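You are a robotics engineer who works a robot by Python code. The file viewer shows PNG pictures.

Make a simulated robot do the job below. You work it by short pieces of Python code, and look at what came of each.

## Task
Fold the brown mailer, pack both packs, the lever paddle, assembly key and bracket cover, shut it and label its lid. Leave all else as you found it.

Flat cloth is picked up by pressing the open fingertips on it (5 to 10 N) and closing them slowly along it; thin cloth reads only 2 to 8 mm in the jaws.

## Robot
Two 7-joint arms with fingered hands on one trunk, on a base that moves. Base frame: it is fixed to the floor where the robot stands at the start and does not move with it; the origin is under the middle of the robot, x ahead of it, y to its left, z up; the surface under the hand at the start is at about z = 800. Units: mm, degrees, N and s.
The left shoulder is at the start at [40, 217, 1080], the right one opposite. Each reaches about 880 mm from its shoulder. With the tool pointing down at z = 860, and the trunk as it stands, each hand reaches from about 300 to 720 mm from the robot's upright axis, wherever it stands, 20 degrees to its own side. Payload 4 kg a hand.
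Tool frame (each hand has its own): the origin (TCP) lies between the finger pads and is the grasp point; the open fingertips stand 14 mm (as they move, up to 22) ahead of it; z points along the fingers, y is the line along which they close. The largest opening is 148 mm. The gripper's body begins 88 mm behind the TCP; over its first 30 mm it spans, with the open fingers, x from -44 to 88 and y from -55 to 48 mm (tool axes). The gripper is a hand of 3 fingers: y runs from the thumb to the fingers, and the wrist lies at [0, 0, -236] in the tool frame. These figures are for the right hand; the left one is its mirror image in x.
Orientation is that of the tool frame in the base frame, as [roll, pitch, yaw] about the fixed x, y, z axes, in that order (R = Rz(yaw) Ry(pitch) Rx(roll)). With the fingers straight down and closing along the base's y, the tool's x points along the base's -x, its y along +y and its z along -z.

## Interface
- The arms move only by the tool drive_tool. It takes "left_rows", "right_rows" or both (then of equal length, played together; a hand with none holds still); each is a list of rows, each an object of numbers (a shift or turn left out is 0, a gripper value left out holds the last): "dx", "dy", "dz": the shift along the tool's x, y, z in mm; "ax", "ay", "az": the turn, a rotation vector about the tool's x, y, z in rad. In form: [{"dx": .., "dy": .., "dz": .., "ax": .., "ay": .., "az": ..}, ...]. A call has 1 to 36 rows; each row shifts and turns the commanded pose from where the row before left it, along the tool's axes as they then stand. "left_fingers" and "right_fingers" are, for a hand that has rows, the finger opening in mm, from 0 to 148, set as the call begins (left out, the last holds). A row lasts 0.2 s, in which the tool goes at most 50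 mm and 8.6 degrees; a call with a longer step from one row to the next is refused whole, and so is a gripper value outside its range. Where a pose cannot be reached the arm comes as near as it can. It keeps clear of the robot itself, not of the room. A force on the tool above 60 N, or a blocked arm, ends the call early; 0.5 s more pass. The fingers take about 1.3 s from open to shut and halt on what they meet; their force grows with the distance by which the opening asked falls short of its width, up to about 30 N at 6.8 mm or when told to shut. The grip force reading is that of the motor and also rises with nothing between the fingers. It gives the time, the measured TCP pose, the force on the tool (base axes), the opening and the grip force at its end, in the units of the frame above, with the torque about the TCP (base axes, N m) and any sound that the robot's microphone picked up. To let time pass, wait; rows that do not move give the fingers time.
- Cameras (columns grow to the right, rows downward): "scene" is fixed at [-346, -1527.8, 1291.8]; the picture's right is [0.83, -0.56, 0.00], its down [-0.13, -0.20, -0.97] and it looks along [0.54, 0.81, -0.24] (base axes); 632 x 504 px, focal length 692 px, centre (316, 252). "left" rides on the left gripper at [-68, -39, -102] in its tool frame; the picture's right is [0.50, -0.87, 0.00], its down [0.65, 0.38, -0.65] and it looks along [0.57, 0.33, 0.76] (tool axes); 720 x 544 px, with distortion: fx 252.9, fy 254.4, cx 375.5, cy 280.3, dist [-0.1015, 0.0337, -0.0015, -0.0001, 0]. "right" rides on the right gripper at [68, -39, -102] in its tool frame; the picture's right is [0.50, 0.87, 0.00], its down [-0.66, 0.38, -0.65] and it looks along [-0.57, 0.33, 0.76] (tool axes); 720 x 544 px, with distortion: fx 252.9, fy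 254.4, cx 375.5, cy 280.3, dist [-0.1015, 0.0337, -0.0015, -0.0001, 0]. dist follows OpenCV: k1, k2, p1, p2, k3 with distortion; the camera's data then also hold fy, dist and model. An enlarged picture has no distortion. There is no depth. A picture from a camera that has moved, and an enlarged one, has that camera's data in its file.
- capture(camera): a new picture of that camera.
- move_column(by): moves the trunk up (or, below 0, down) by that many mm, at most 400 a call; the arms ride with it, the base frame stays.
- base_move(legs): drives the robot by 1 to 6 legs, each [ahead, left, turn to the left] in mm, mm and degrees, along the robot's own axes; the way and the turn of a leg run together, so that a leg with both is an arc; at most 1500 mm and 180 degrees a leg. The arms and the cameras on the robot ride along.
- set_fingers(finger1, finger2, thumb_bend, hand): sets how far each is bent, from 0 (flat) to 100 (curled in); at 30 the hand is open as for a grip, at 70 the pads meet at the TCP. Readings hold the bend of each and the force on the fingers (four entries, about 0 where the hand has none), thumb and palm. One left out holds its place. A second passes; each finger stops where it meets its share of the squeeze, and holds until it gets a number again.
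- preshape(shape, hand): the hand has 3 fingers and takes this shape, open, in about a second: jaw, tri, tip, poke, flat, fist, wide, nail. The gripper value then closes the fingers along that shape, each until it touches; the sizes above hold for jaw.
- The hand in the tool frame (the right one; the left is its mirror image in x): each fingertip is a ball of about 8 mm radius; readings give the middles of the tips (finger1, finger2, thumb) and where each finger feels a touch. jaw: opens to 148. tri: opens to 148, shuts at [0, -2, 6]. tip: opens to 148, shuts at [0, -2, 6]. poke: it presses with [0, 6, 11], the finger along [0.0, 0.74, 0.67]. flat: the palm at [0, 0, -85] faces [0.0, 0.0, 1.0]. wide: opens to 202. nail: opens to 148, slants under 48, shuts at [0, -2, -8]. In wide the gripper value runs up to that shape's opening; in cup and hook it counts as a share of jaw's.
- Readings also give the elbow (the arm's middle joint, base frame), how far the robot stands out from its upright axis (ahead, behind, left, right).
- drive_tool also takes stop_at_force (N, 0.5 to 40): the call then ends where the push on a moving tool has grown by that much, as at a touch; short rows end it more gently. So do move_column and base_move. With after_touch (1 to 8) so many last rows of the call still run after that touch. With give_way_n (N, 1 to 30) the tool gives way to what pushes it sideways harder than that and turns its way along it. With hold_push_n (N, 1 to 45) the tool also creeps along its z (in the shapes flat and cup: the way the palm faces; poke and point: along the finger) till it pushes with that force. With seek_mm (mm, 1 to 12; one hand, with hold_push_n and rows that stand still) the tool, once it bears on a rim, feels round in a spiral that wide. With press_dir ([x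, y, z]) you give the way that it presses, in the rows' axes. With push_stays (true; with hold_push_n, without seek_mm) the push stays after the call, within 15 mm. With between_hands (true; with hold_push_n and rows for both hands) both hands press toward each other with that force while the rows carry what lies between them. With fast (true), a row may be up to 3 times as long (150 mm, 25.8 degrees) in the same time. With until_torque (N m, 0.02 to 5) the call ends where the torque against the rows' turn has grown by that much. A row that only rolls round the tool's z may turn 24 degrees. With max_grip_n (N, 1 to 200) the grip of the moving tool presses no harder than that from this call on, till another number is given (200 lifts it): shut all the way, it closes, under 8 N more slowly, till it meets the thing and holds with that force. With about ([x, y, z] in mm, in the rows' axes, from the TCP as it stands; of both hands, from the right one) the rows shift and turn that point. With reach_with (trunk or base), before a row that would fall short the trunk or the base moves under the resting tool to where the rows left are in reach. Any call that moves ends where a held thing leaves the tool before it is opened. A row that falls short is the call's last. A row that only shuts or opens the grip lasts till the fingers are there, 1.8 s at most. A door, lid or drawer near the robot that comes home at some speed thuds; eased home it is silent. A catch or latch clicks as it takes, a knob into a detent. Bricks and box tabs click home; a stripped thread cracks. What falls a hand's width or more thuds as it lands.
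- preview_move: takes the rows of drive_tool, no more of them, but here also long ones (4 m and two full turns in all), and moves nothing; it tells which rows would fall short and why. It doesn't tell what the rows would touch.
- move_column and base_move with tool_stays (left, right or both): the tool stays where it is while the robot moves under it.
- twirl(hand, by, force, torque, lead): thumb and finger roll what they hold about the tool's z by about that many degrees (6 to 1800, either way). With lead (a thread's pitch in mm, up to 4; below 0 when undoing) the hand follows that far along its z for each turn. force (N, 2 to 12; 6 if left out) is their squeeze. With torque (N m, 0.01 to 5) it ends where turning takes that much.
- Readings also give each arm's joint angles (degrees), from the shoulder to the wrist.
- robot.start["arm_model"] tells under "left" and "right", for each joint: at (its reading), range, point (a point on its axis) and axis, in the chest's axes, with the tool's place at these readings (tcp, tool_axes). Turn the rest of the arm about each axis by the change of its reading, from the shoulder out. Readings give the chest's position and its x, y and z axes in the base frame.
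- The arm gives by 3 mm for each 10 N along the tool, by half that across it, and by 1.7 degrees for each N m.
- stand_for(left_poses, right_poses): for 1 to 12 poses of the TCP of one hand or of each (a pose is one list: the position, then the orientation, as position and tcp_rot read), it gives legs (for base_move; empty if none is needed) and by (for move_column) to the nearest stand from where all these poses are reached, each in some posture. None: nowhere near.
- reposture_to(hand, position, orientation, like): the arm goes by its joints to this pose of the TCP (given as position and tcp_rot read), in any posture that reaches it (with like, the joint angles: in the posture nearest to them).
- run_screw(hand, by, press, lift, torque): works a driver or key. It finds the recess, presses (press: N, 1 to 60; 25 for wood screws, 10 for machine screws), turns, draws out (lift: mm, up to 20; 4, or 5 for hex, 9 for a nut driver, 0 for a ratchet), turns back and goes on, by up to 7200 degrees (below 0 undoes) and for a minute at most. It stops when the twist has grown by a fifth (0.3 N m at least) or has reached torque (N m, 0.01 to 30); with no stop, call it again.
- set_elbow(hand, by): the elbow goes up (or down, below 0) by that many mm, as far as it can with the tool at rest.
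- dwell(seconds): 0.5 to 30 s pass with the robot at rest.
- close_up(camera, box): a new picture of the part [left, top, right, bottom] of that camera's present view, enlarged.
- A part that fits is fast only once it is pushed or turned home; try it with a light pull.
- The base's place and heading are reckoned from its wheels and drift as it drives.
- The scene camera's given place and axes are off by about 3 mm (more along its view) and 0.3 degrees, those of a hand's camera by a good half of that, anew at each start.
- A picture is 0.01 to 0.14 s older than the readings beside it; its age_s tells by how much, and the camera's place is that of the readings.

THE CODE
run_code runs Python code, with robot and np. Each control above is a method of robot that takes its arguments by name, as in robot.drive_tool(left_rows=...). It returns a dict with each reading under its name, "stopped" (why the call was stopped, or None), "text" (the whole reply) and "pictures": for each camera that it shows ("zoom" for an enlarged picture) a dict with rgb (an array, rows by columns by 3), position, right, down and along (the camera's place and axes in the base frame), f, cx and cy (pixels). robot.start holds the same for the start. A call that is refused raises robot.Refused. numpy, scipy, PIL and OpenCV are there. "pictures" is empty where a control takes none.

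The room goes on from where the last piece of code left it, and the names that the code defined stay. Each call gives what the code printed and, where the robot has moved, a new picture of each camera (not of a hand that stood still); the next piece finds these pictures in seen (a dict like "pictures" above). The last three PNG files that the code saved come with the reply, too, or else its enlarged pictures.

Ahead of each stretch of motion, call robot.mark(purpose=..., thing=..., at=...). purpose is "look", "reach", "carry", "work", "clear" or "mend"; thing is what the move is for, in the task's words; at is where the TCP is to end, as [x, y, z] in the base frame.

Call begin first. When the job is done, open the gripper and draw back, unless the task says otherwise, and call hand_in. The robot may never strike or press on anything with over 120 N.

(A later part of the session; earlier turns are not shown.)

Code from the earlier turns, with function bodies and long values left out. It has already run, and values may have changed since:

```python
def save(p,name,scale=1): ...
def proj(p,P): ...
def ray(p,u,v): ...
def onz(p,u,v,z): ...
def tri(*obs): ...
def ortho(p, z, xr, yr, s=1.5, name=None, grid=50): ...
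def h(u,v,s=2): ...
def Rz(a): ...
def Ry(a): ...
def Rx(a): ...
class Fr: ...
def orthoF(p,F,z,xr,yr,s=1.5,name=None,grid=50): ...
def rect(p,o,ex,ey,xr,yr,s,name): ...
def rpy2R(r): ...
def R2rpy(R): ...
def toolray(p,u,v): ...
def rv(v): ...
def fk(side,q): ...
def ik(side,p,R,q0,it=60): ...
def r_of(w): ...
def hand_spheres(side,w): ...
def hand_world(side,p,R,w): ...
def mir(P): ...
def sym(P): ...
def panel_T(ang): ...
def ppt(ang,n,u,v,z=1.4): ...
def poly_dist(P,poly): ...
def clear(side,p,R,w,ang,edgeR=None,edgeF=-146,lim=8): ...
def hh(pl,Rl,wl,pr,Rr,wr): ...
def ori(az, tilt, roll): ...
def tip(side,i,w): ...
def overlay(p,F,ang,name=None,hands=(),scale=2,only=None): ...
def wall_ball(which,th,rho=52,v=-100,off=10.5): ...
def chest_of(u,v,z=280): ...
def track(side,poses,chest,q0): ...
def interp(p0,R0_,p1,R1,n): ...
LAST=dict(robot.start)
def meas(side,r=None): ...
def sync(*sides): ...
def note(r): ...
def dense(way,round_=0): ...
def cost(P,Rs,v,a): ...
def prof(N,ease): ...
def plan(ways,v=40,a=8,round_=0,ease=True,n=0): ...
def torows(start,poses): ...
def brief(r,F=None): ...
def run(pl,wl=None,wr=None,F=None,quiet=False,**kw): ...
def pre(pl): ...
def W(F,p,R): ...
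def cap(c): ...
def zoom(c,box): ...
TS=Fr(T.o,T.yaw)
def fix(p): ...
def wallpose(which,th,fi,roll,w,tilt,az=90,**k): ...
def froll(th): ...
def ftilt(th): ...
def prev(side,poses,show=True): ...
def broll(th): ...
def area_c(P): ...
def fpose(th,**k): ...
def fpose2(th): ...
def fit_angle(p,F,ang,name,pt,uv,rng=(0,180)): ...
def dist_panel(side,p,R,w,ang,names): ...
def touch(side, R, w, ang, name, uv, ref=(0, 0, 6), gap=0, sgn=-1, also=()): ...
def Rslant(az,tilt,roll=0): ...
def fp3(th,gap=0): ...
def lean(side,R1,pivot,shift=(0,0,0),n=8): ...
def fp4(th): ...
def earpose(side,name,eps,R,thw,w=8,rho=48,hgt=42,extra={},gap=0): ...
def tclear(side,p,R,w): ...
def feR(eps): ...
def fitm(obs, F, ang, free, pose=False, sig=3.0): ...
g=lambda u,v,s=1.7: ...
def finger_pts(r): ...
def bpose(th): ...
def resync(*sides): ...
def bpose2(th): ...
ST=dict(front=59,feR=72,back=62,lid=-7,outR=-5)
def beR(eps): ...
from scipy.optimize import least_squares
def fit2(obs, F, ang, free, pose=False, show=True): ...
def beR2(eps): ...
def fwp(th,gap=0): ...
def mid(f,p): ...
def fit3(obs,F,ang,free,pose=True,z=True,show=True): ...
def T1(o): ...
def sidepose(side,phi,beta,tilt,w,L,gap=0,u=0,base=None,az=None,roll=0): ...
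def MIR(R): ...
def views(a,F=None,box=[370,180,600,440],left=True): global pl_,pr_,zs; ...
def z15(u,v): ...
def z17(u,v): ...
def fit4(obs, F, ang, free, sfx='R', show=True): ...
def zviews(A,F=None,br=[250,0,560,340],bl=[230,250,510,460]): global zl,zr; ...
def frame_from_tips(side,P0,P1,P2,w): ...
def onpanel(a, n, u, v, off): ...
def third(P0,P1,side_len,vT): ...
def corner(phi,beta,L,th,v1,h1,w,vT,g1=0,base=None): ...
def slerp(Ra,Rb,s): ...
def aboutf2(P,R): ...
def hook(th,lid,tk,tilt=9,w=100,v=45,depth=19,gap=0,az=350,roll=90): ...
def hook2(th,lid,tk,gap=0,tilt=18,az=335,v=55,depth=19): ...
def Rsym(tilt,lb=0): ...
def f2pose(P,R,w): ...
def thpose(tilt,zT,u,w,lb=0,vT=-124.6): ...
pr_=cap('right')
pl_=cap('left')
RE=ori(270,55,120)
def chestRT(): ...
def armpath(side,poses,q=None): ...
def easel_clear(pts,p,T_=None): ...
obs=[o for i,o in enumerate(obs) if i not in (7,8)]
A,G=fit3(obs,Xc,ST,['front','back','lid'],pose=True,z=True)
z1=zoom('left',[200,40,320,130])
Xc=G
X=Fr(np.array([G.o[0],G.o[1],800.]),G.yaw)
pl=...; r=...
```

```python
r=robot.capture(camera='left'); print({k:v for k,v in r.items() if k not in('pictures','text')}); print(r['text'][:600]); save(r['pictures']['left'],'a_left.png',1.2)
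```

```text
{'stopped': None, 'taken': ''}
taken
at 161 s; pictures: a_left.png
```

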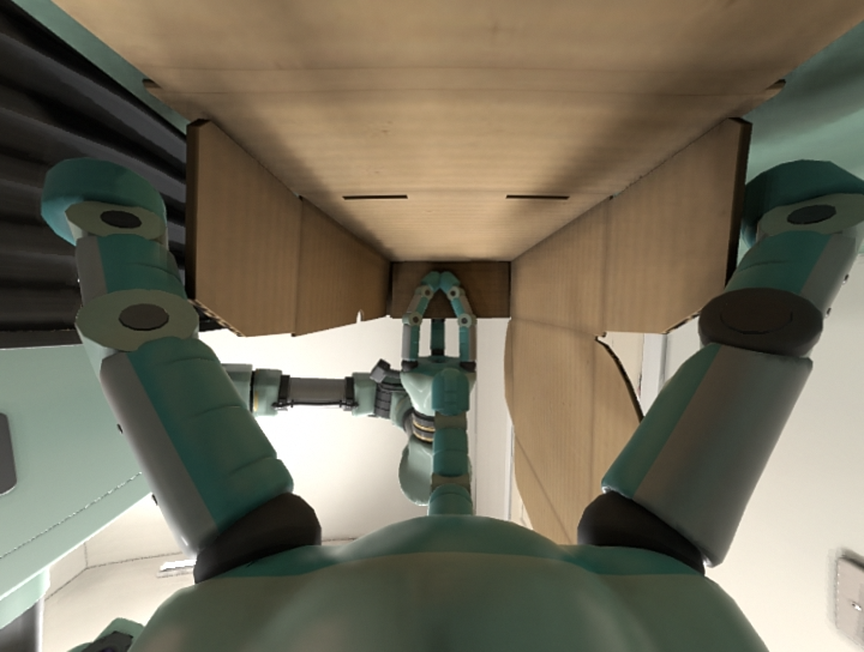

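```python
r=robot.set_fingers(finger1=57,finger2=57,thumb_bend=57,hand='left'); note(r); brief(r,X); print(LAST['left_fingertips'],LAST['left_bend'])
```

```text
t 162.3 stopped: None
  left pos [ 499.  -415.2  861.1] box [ -1.59 129.32  61.1 ] err [-0.94  1.1   1.1 ] 0.2 F [-1.7, 2.1, -0.1] T [-0.02, 0.02, 0.03] w 96.6 g 0.8 ff [0.7, 0.0, 0.1, 0.0, 0.8, 0.0]
  right pos [ 552.3 -633.1  832.2] box [-12.2  -94.76  32.2 ] err [2.4 1.2 5. ] 0.4 F [-0.4, -1.9, 13.0] T [-0.14, -0.05, 0.01] w 17.8 g 30.1 ff [0.0, 0.0, 0.0, 0.0, 22.7, 0.1]
  | left_touch: [[-58.0, 30.1, -36.4], -, [2.7, -38.0, 19.6]]
  | right_touch: [-, -, [0.0, -21.3, 3.1]]
[[-73.2, 41.0, 3.8], [29.1, 16.9, 6.6], [0.5, -40.9, 13.1]] [28.0, 56.0, 61.0]
at 162 s; pictures: scene, left
```

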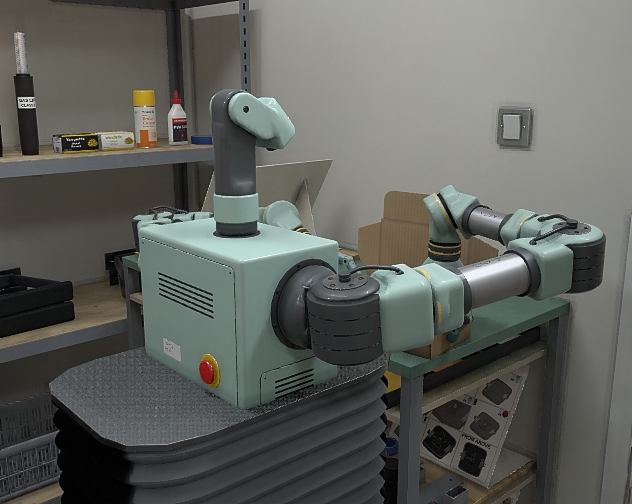

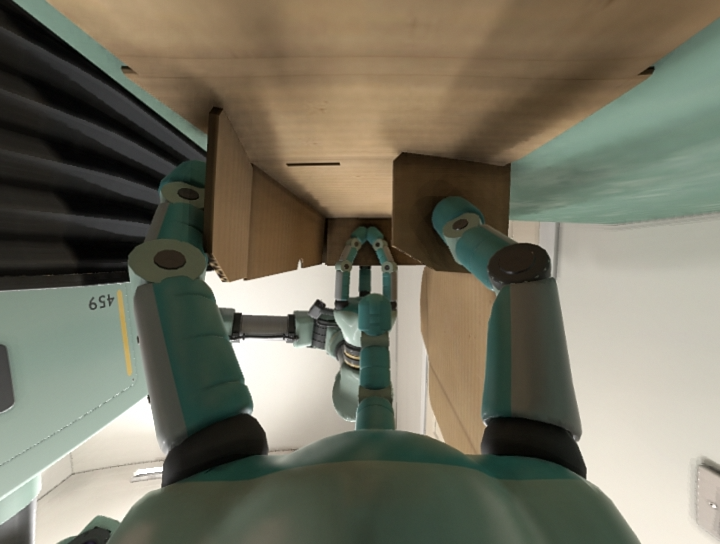

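```python
r=robot.set_fingers(finger1=57,hand='left'); note(r); brief(r,X); print(LAST['left_fingertips'],LAST['left_bend'])
p,R=meas('left'); print([np.round(X.l(p+R@np.array(t)),1).tolist() for t in LAST['left_fingertips']])
```

```text
t 163.4 stopped: None
  left pos [ 499.1 -415.1  860.8] box [ -1.47 129.39  60.8 ] err [-0.84  1.2   0.8 ] 0.2 F [-2.2, 1.6, -0.2] T [0.03, 0.07, -0.05] w 90.0 g 1.3 ff [1.8, 0.1, 0.0, 0.1, 0.7, 0.0]
  right pos [ 552.5 -633.2  832.2] box [-12.03 -94.91  32.2 ] err [2.6 1.1 5. ] 0.4 F [-0.5, -1.9, 13.0] T [-0.13, -0.04, -0.01] w 17.8 g 29.6 ff [0.0, 0.0, 0.1, 0.0, 22.8, 0.0]
  | left_touch: [[-63.9, 34.9, 6.8], -, [2.2, -35.8, 8.1]]
  | right_touch: [-, -, [-0.6, -20.7, 3.4]]
[[-68.6, 39.3, 6.0], [29.1, 16.9, 6.6], [-0.8, -39.9, 3.3]] [32.0, 56.0, 49.0]
[[-69.8, 147.1, 24.7], [-1.5, 104.7, 84.6], [32.7, 138.5, 42.0]]
at 163 s; pictures: scene, left
```

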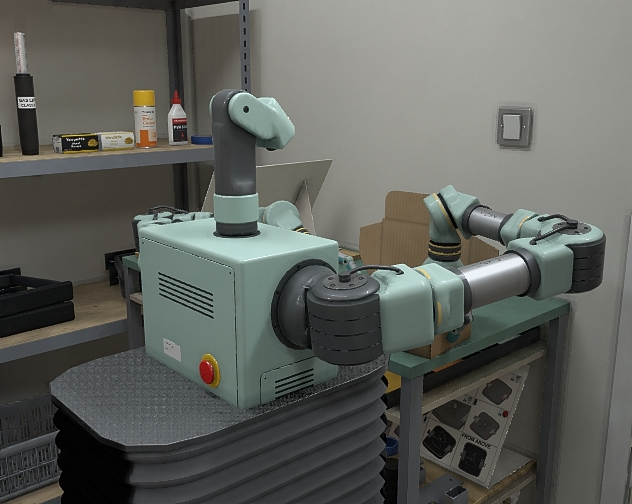

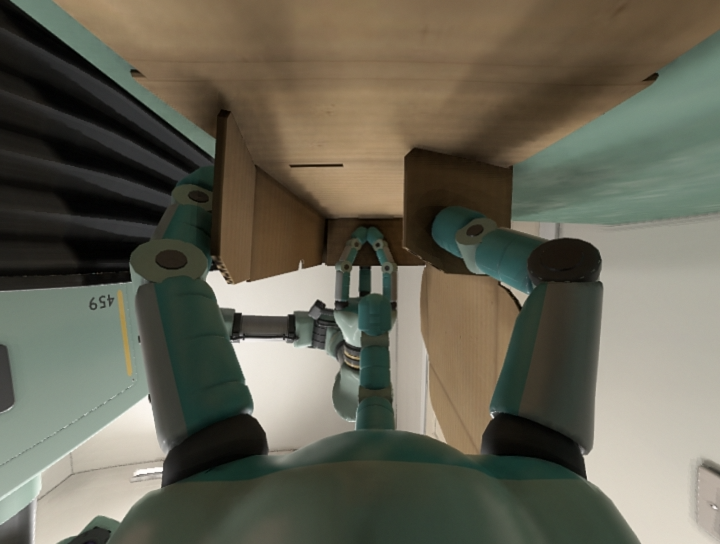

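```python
r=robot.dwell(seconds=1.5); note(r); brief(r,X); print(LAST['left_fingertips'],LAST['left_bend'])
p,R=meas('left'); print([np.round(X.l(p+R@np.array(t)),1).tolist() for t in LAST['left_fingertips']])
save(cap('left'),'a_left.png',1.5)
```

```text
t 164.9 stopped: None
  left pos [ 499.1 -415.1  860.9] box [ -1.47 129.39  60.9 ] err [-0.84  1.2   0.9 ] 0.2 F [-0.7, 1.0, 0.0] T [0.06, 0.02, -0.04] w 89.2 g 1.1 ff [1.7, 0.0, 0.0, 0.0, 0.6, 0.0]
  right pos [ 552.5 -633.2  832.2] box [-12.03 -94.91  32.2 ] err [2.6 1.1 5. ] 0.4 F [-1.2, -2.6, 13.1] T [-0.16, -0.01, -0.02] w 17.8 g 29.7 ff [0.0, 0.0, 0.0, 0.1, 22.7, 0.0]
  | left_touch: [[-62.3, 35.1, 7.2], -, [2.2, -36.1, 7.5]]
  | right_touch: [-, -, [-0.3, -21.3, 2.9]]
[[-68.6, 39.3, 6.0], [29.1, 16.9, 6.6], [-0.8, -39.9, 3.3]] [32.0, 56.0, 49.0]
[[-69.8, 147.1, 24.8], [-1.5, 104.7, 84.7], [32.7, 138.5, 42.1]]
at 165 s; pictures: scene, a_left.png
```

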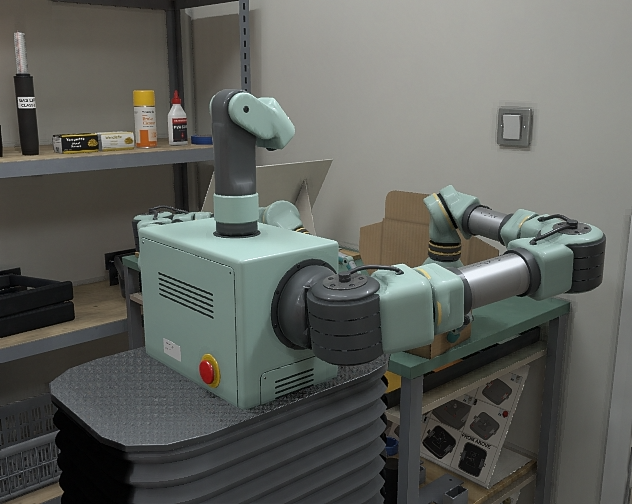

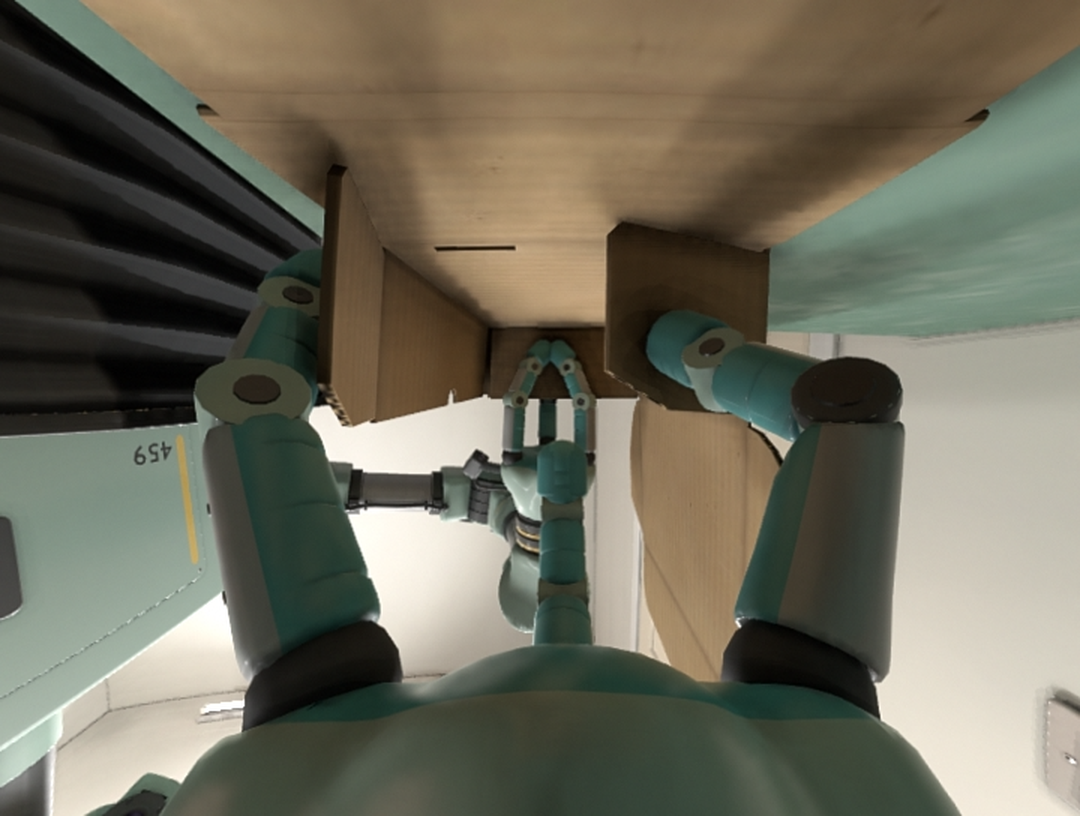

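```python
sync('left')
pl=plan({'left':[W(X,[1,141,61],RE)]},n=4,ease=False); pl['left']+= [pl['left'][-1]]*5
r=run(pl,wl=46,F=X); print(LAST['left_fingertips'],LAST['left_bend'])
p,R=meas('left'); print([np.round(X.l(p+R@np.array(t)),1).tolist() for t in LAST['left_fingertips']])
```

```text
t 166.7 stopped: None
  left pos [ 500.5 -404.2  862.8] box [  2.96 139.44  62.8 ] err [ 2.32 -0.94  1.8 ] 0.1 F [-0.4, 0.0, -0.6] T [0.02, 0.02, -0.01] w 46.1 g 0.1 ff [1.1, 0.0, 0.0, 0.1, 0.1, 0.0]
  right pos [ 552.2 -632.1  831.5] box [-12.01 -93.77  31.5 ] err [2.3 2.2 4.3] 0.4 F [2.0, 0.8, 12.3] T [-0.15, -0.03, -0.01] w 17.7 g 29.9 ff [0.1, 0.0, 0.0, 0.1, 22.0, 0.0]
  | left_touch: [[-21.8, 14.2, 9.7], -, -]
  | right_touch: [-, -, [-0.7, -21.3, 3.6]]
  | left joints allow a turn about the tool's z of: [230.0, -120.0]
[[-26.1, 16.1, 5.8], [26.6, 15.8, 5.3], [0.2, -31.3, 5.8]] [57.0, 57.0, 57.0]
[[-24.0, 143.0, 47.6], [2.6, 117.4, 85.1], [30.2, 143.5, 46.8]]
at 167 s; pictures: scene, left
```

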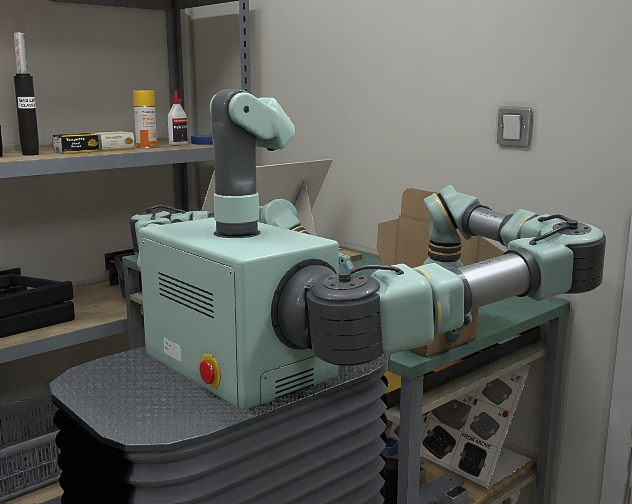

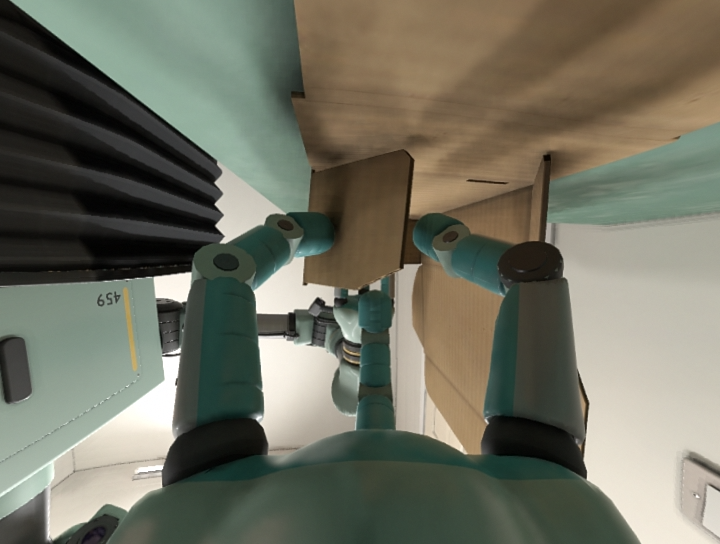

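```python
pl_=cap('left'); pr_=cap('right')
save(pl_,'a_left.png',1.7); save(pr_,'a_right.png',1.7)
```

```text
at 167 s; pictures: a_left.png, a_right.png
```

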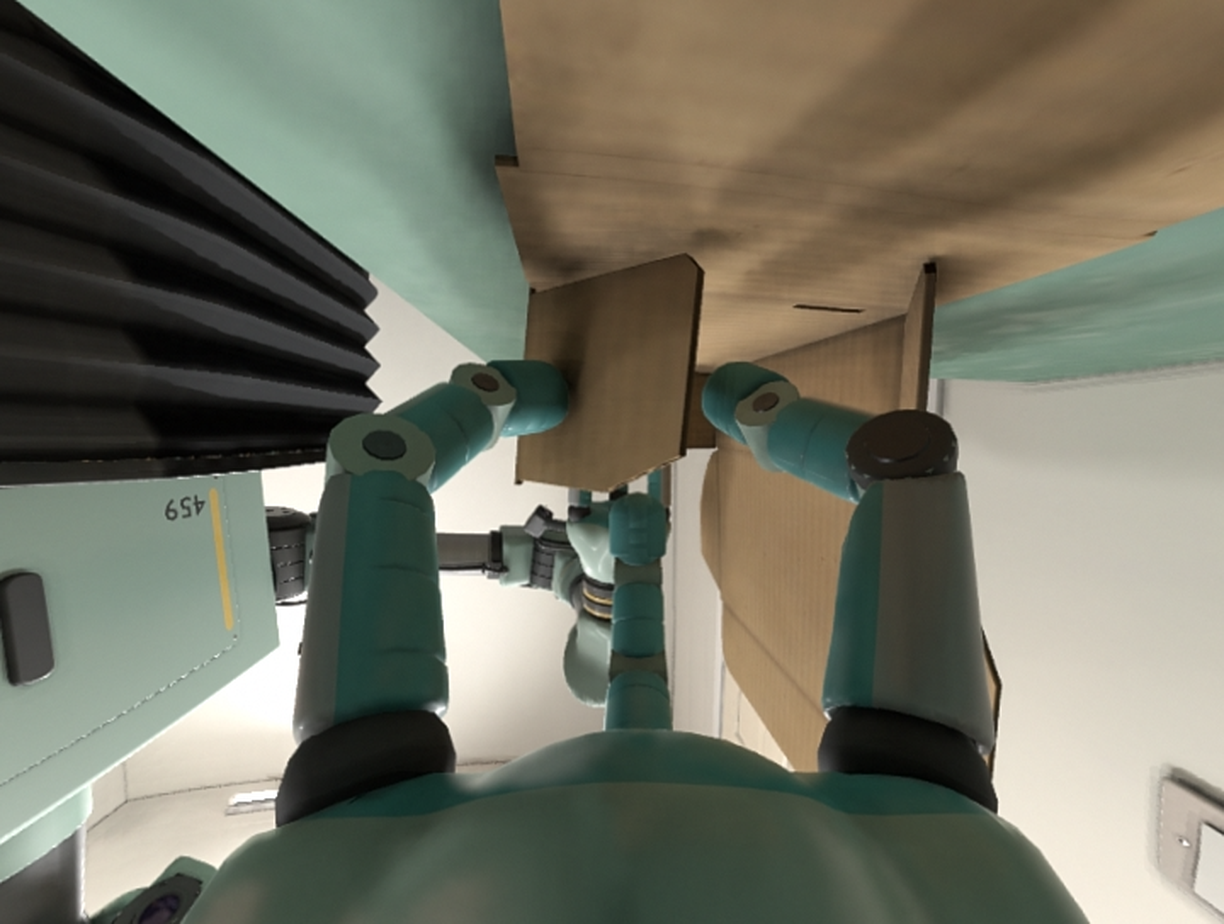

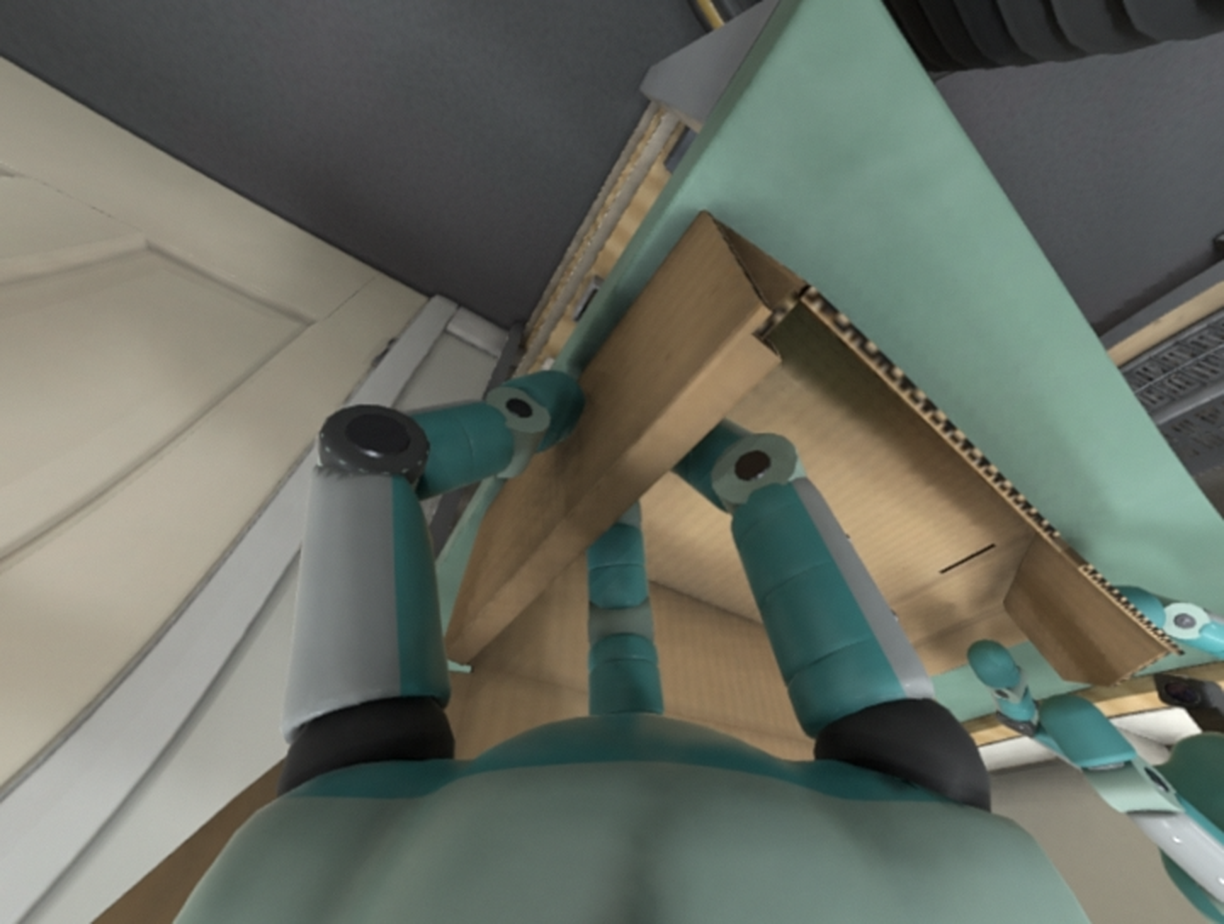

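```python
obs=[(pl_,'floor',(24,109.5,2.8),g(795,306)),(pl_,'floor',(54,109.5,2.8),g(862,311)),(pl_,'outL',(-75.5,184,2.8),g(495,166)),(pl_,'front',(-141,112.5),g(518,482)),(pl_,'feL',(-123,182),g(683,455)),(pl_,'beL',(80,182),g(931,270)),
(pr_,'outR',(-73,-115,0),g(703,212)),(pr_,'floor',(-54,109.5,2.8),g(995,546)),(pr_,'floor',(-24,109.5,2.8),g(941,572)),(pr_,'front',(-141,-112.5),g(805,290)),(pr_,'front',(-141,112.5),g(1084,565)),(pr_,'outR',(76,-183,0),g(447,645))]
A,G=fit3(obs,Fr(Xc.w(np.array([18,0,0.])),Xc.yaw-9),dict(ST,feL=45,beL=20),['front','feL','beL'],pose=True,z=False)
print(TS.l(G.o),G.yaw)
overlay(pl_,G,A,'a_left.png',scale=1.7); overlay(pr_,G,A,'a_right.png',scale=1.7)
p,R=meas('left'); print([np.round(G.l(p+R@np.array(t)),1).tolist() for t in LAST['left_fingertips']])
p,R=meas('right'); print([np.round(G.l(p+R@np.array(t)),1).tolist() for t in LAST['right_fingertips']], G.R.T@R)
```

```text
{'front': 85.0, 'feL': 37.0, 'beL': 38.6} [ 3.4 -3.  -0.2] res [  1.2  -7.1   1.6  -6.6   0.8 -19.2   1.6  -8.4   0.3 -18.6  -0.3 -12.1  -4.5  -1.9  -0.2  -4.9   0.6  -3.6  -0.1  -0.8  55.6  45.   -4.1  12. ]
[  -9.45 -159.27    1.7 ] 7.29251461153056
[[-67.7, 137.5, 45.9], [-37.4, 116.5, 83.4], [-14.3, 146.6, 45.1]]
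[[-20.0, -100.9, 24.4], [-10.6, -100.4, 24.7], [-15.5, -120.2, 25.6]] [[-1.   -0.09  0.03]
 [-0.09  0.99  0.05]
 [-0.03  0.05 -1.  ]]
at 167 s; pictures: a_left.png, a_right.png
```

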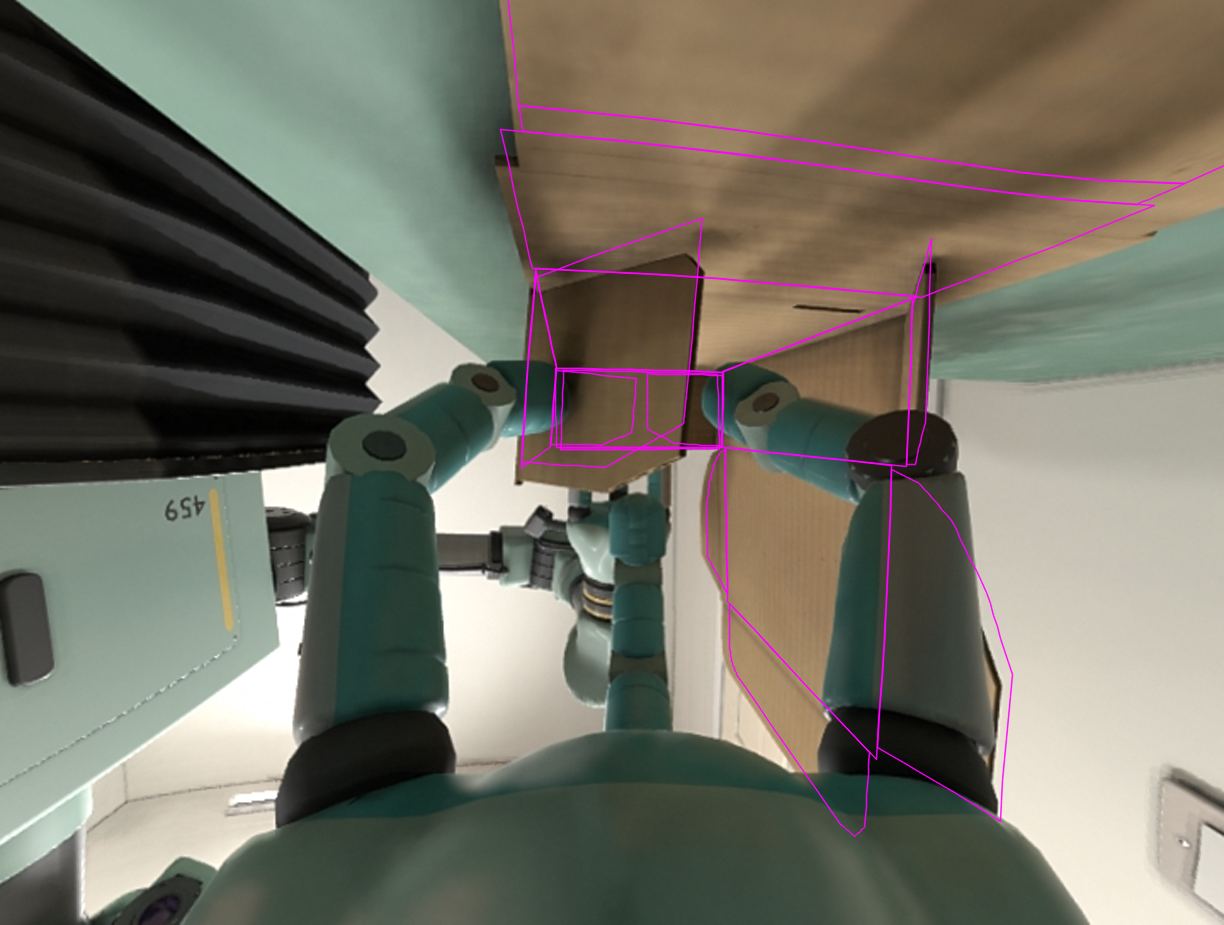

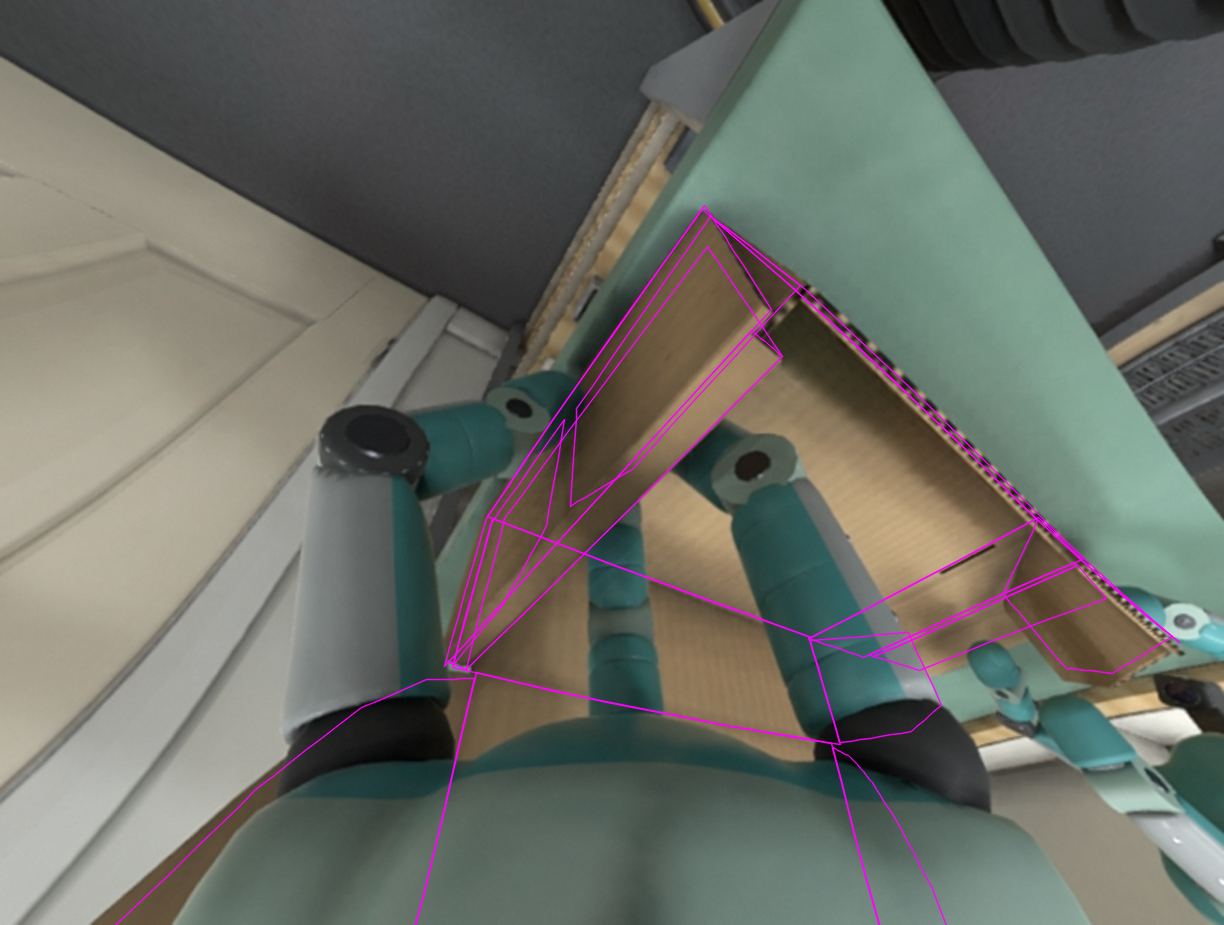

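```python
def FrT(o,yaw,roll=0,pv=-116):
    F=Fr(np.array(o,float),yaw); R0_=F.R.copy(); piv=F.o+R0_@np.array([0,pv,0.])
    F.R=R0_@Rx(roll); F.o=piv-F.R@np.array([0,pv,0.]); F.flat=np.array(o,float); F.roll=roll; return F
def fit5(obs,F,ang,free,roll=True,z=False,show=True,pv=-116):
    o0=getattr(F,'flat',F.o); R0_=Rz(F.yaw); r0=getattr(F,'roll',0)
    def mk(x):
        A=dict(ang)
        for n,v in zip(free,x):
            if n.startswith('beta'): A['sp'+n[-1]]=A['in'+n[-1]]=v/2
            else: A[n]=v
        d=list(x[len(free):]); 
        rr=d[3] if roll else 0; zz=d[-1] if z else 0
        return A,FrT(o0+R0_@np.array([d[0],d[1],zz]),F.yaw+d[2],rr,pv)
    def res(x):
        A,G=mk(x); return np.concatenate([np.ravel(proj(p,G.w(ppt(A,n,*uv))))-np.array(px) for p,n,uv,px in obs])
    x0=[ang.get('sp'+n[-1],0)+ang.get('in'+n[-1],0) if n.startswith('beta') else ang.get(n,0) for n in free]+[0,0,0]+([r0] if roll else [])+([0] if z else [])
    s=least_squares(res,x0,loss='soft_l1',f_scale=2); A,G=mk(s.x)
    if show: print({n:round(float(v),1) for n,v in zip(free,s.x)},np.round(s.x[len(free):],1),'T',np.round(TS.l(G.flat),1),round(G.yaw,1),'res',np.round(s.fun,1))
    return A,G
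obs=[o for i,o in enumerate(obs) if i!=10]
A,G=fit5(obs,G,A,['front','feL','beL'])
overlay(pl_,G,A,'a_left.png',scale=1.7)
p,R=meas('left'); print([np.round(G.l(p+R@np.array(t)),1).tolist() for t in LAST['left_fingertips']])
```

```text
{'front': 85.0, 'feL': 37.1, 'beL': 39.0} [-0.2  1.6  0.   1.3] T [  -9.7 -157.7    1.7] 7.3 res [ 2.  -0.2  2.6  0.2 -0.8 -0.3  1.5 -0.   0.1 -2.8  0.1  1.  -1.7  0.   4.1 -0.1  4.1  1.1  0.6 -0.9 -3.8 11.9]
[[-67.5, 136.9, 40.4], [-37.1, 116.6, 78.4], [-14.1, 145.9, 39.3]]
at 167 s; pictures: a_left.png
```

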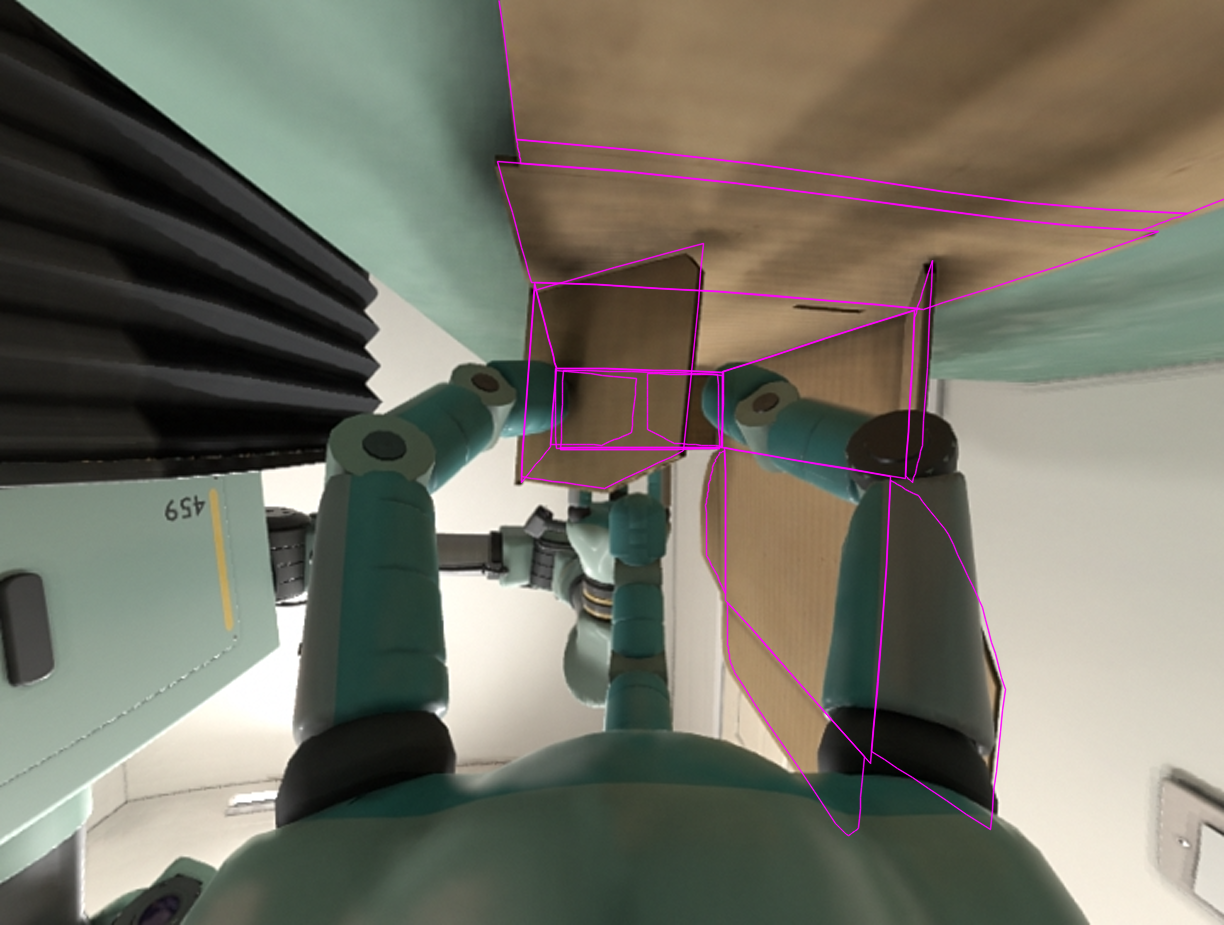

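```python
Xc=G; X=Fr(np.array([G.flat[0],G.flat[1],800.]),G.yaw); ST.update(feL=37,beL=39,front=85)
sync('left')
def byf1(P,R,w): return (np.array(P,float)-R@tip('left',0,w),R)
def bymid(v,z,w,u=-1,R=None):
    R=RE if R is None else R
    return (np.array([u,v,z],float)-R@(tip('left',0,w)+tip('left',2,w))/2,R)
s1=byf1([-59,162,44],Rz(17)@RE,46); s2=byf1([-58,163,42],Rz(17)@RE,90); s3a=byf1([-50,165,41],Rz(9)@RE,90); s3=bymid(163,40,90)
for (p,R),w in [(s1,46),(s2,90),(s3a,90),(s3,90)]:
    print([np.round(p+R@tip('left',i,w)).tolist() for i in range(3)],clear('left',p,R,w,ST,lim=12))
for v,z,e in [(140,38,63),(122,37,90),(105,36,118),(92,35,136)]:
    p,R=bymid(v,z,90); print(v,clear('left',p,R,90,dict(ST,feL=e,beL=e,back=86),lim=8))
pre({'left':[W(X,*q) for q in (s1,s2,s3a,s3,bymid(92,35,90))]})
robot.mark(purpose='mend', thing='get the thumb outside the left back ear again', at=[float(x) for x in X.w(s3[0])])
r=run(plan({'left':[W(X,*s1)]},v=14,a=5),F=X,quiet=True)
r=run(plan({'left':[W(X,*s2),W(X,*s3a),W(X,*s3)]},v=12,a=5),wl=90,F=X)
p,R=meas('left'); print([np.round(X.l(p+R@np.array(t)),1).tolist() for t in LAST['left_fingertips']])
overlay(cap('left'),Xc,dict(ST,feL=44,beL=44),'a_left.png',scale=1.7)
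```

```text
[[-59.0, 162.0, 44.0], [-26.0, 144.0, 82.0], [-8.0, 178.0, 44.0]] {'feL': (5.5, 'f1d')}
[[-58.0, 163.0, 42.0], [-1.0, 133.0, 107.0], [30.0, 190.0, 42.0]] {'feL': (5.4, 'f1d')}
[[-50.0, 165.0, 41.0], [2.0, 127.0, 106.0], [41.0, 179.0, 41.0]] {'feL': (0.3, 'f1d'), 'beL': (6.9, 'thd')}
[[-47.0, 163.0, 40.0], [-1.0, 117.0, 105.0], [45.0, 163.0, 40.0]] {'feL': (-3.3, 'f1d'), 'beL': (-0.5, 'thd')}
140 {'feL': (1.4, 'f1d'), 'beL': (0.8, 'thd')}
122 {'feL': (0.1, 'f1d'), 'beL': (0.1, 'thd')}
105 {'feL': (-1.9, 'f1d'), 'beL': (-1.3, 'thd')}
92 {'feL': (-2.1, 'f1d'), 'beL': (-1.1, 'thd')}
5 rows; preview: every row is in reach
left fingertips at the last pose, as now bent (base frame): [[517.0, -453.0, 842.0], [548.0, -477.0, 881.0], [571.0, -447.0, 842.0]]
t 169.9 stopped: None
  left pos [ 536.3 -382.7  865.2] box [ -2.03 153.45  65.2 ] err [-1.11  0.6   0.05] 0.1 F [-0.1, 1.1, -0.1] T [0.04, 0.01, -0.02] w 90.2 g 0.1 ff [0.7, 0.1, 0.1, 0.0, 0.2, 0.0]
  right pos [ 552.2 -631.8  831.3] box [-17.95 -95.64  31.3 ] err [2.3 2.5 4.1] 0.4 F [2.0, 1.0, 12.1] T [-0.14, -0.05, -0.03] w 17.8 g 30.2 ff [0.0, 0.0, 0.0, 0.1, 22.1, 0.0]
  | left_touch: [[-41.4, 22.9, 9.6], -, -]
  | right_touch: [-, -, [-0.1, -21.4, 2.5]]
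  | left joints allow a turn about the tool's z of: [210.0, -140.0]
[[-47.2, 165.5, 40.5], [-1.5, 117.8, 105.3], [43.8, 163.6, 40.3]]
at 170 s; pictures: scene, left, a_left.png
```

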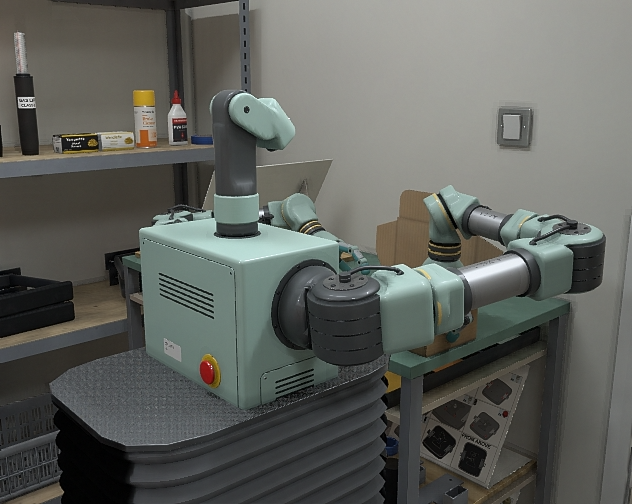

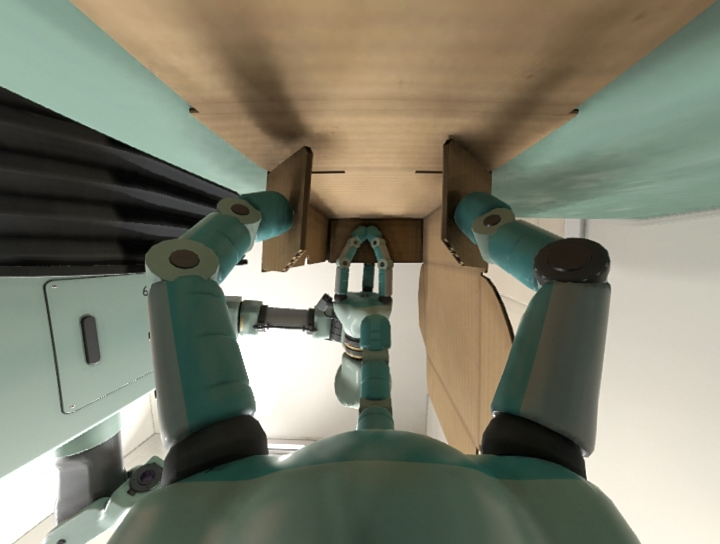

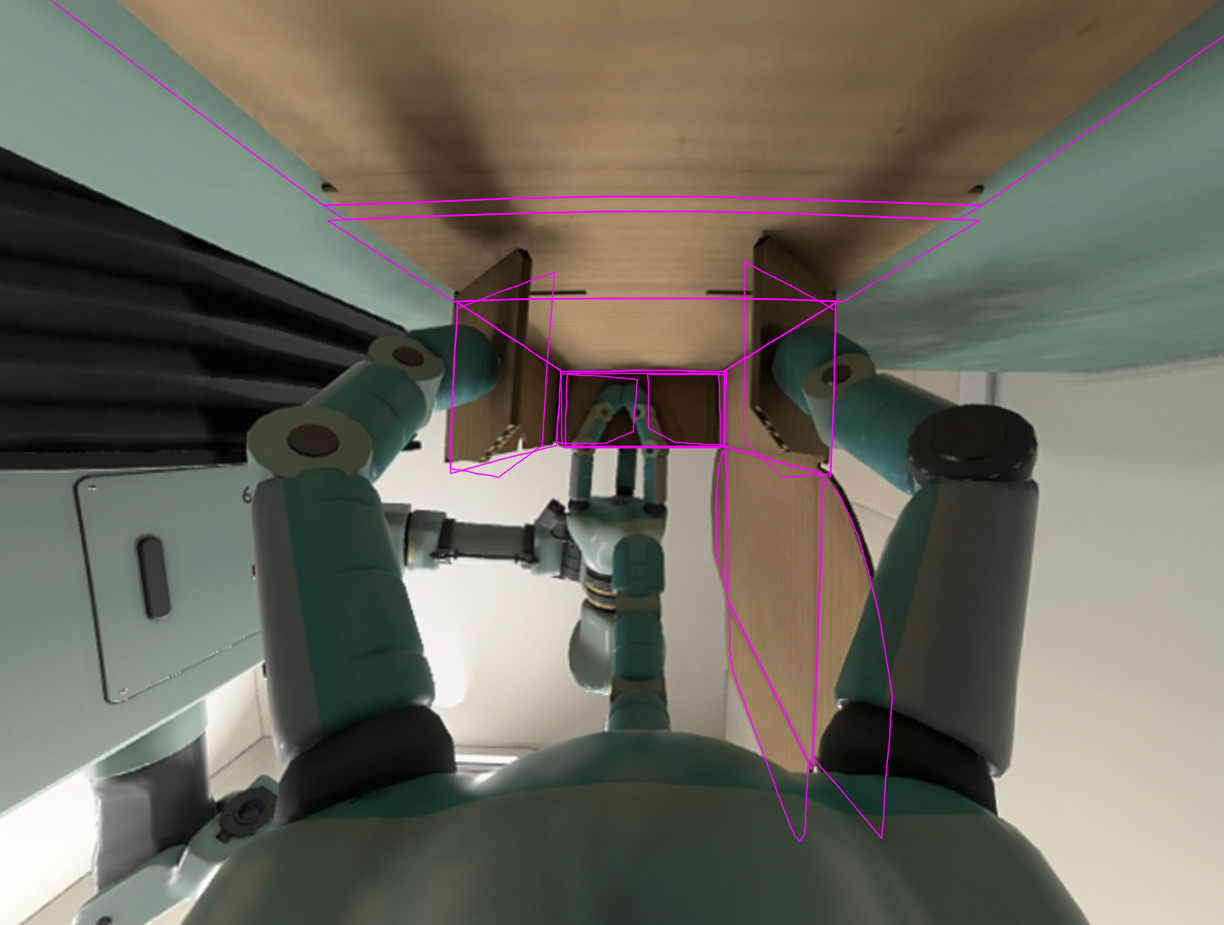

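```python
Xc=FrT(Xc.flat,Xc.yaw,0)
sync('left')
way=[W(X,*bymid(v,z,90)) for v,z in [(130,38),(92,34)]]
pl=plan({'left':way},v=9,a=5); pre(pl)
robot.mark(purpose='work', thing='fold both left ears in', at=[float(x) for x in way[-1][0]])
r=run(pl,F=X)
p,R=meas('left'); print([np.round(X.l(p+R@np.array(t)),1).tolist() for t in LAST['left_fingertips']])
A=dict(ST,feL=136,beL=136,back=86)
pl_=cap('left'); overlay(pl_,Xc,A,'a_left.png',scale=1.7); pr_=cap('right'); overlay(pr_,Xc,A,'a_right.png',scale=1.7)
```

```text
10 rows; preview: every row is in reach
left fingertips at the last pose, as now bent (base frame): [[500.0, -449.0, 833.0], [551.0, -490.0, 897.0], [590.0, -438.0, 832.0]]
t 172.2 stopped: None
  left pos [ 544.5 -453.4  857.2] box [-2.89 82.29 57.2 ] err [-1.95  0.33 -1.95] 0.2 F [-1.0, 2.0, 0.9] T [0.05, 0.02, -0.02] w 90.1 g 0.1 ff [0.9, 0.0, 0.0, 0.1, 1.1, 0.0]
  right pos [ 552.2 -632.   831.3] box [-17.97 -95.84  31.3 ] err [2.3 2.3 4.1] 0.4 F [1.5, 2.0, 11.5] T [-0.12, -0.05, -0.04] w 17.8 g 30.2 ff [0.0, 0.0, 0.1, 0.1, 22.1, 0.0]
  | left_touch: [[-43.7, 31.9, 15.2], -, [5.1, -58.1, 13.9]]
  | right_touch: [-, -, [0.0, -21.7, 2.9]]
  | left joints allow a turn about the tool's z of: [220.0, -130.0]
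[[-49.0, 91.5, 32.7], [-2.4, 46.5, 97.1], [42.9, 92.5, 32.3]]
at 172 s; pictures: scene, left, a_left.png, a_right.png
```

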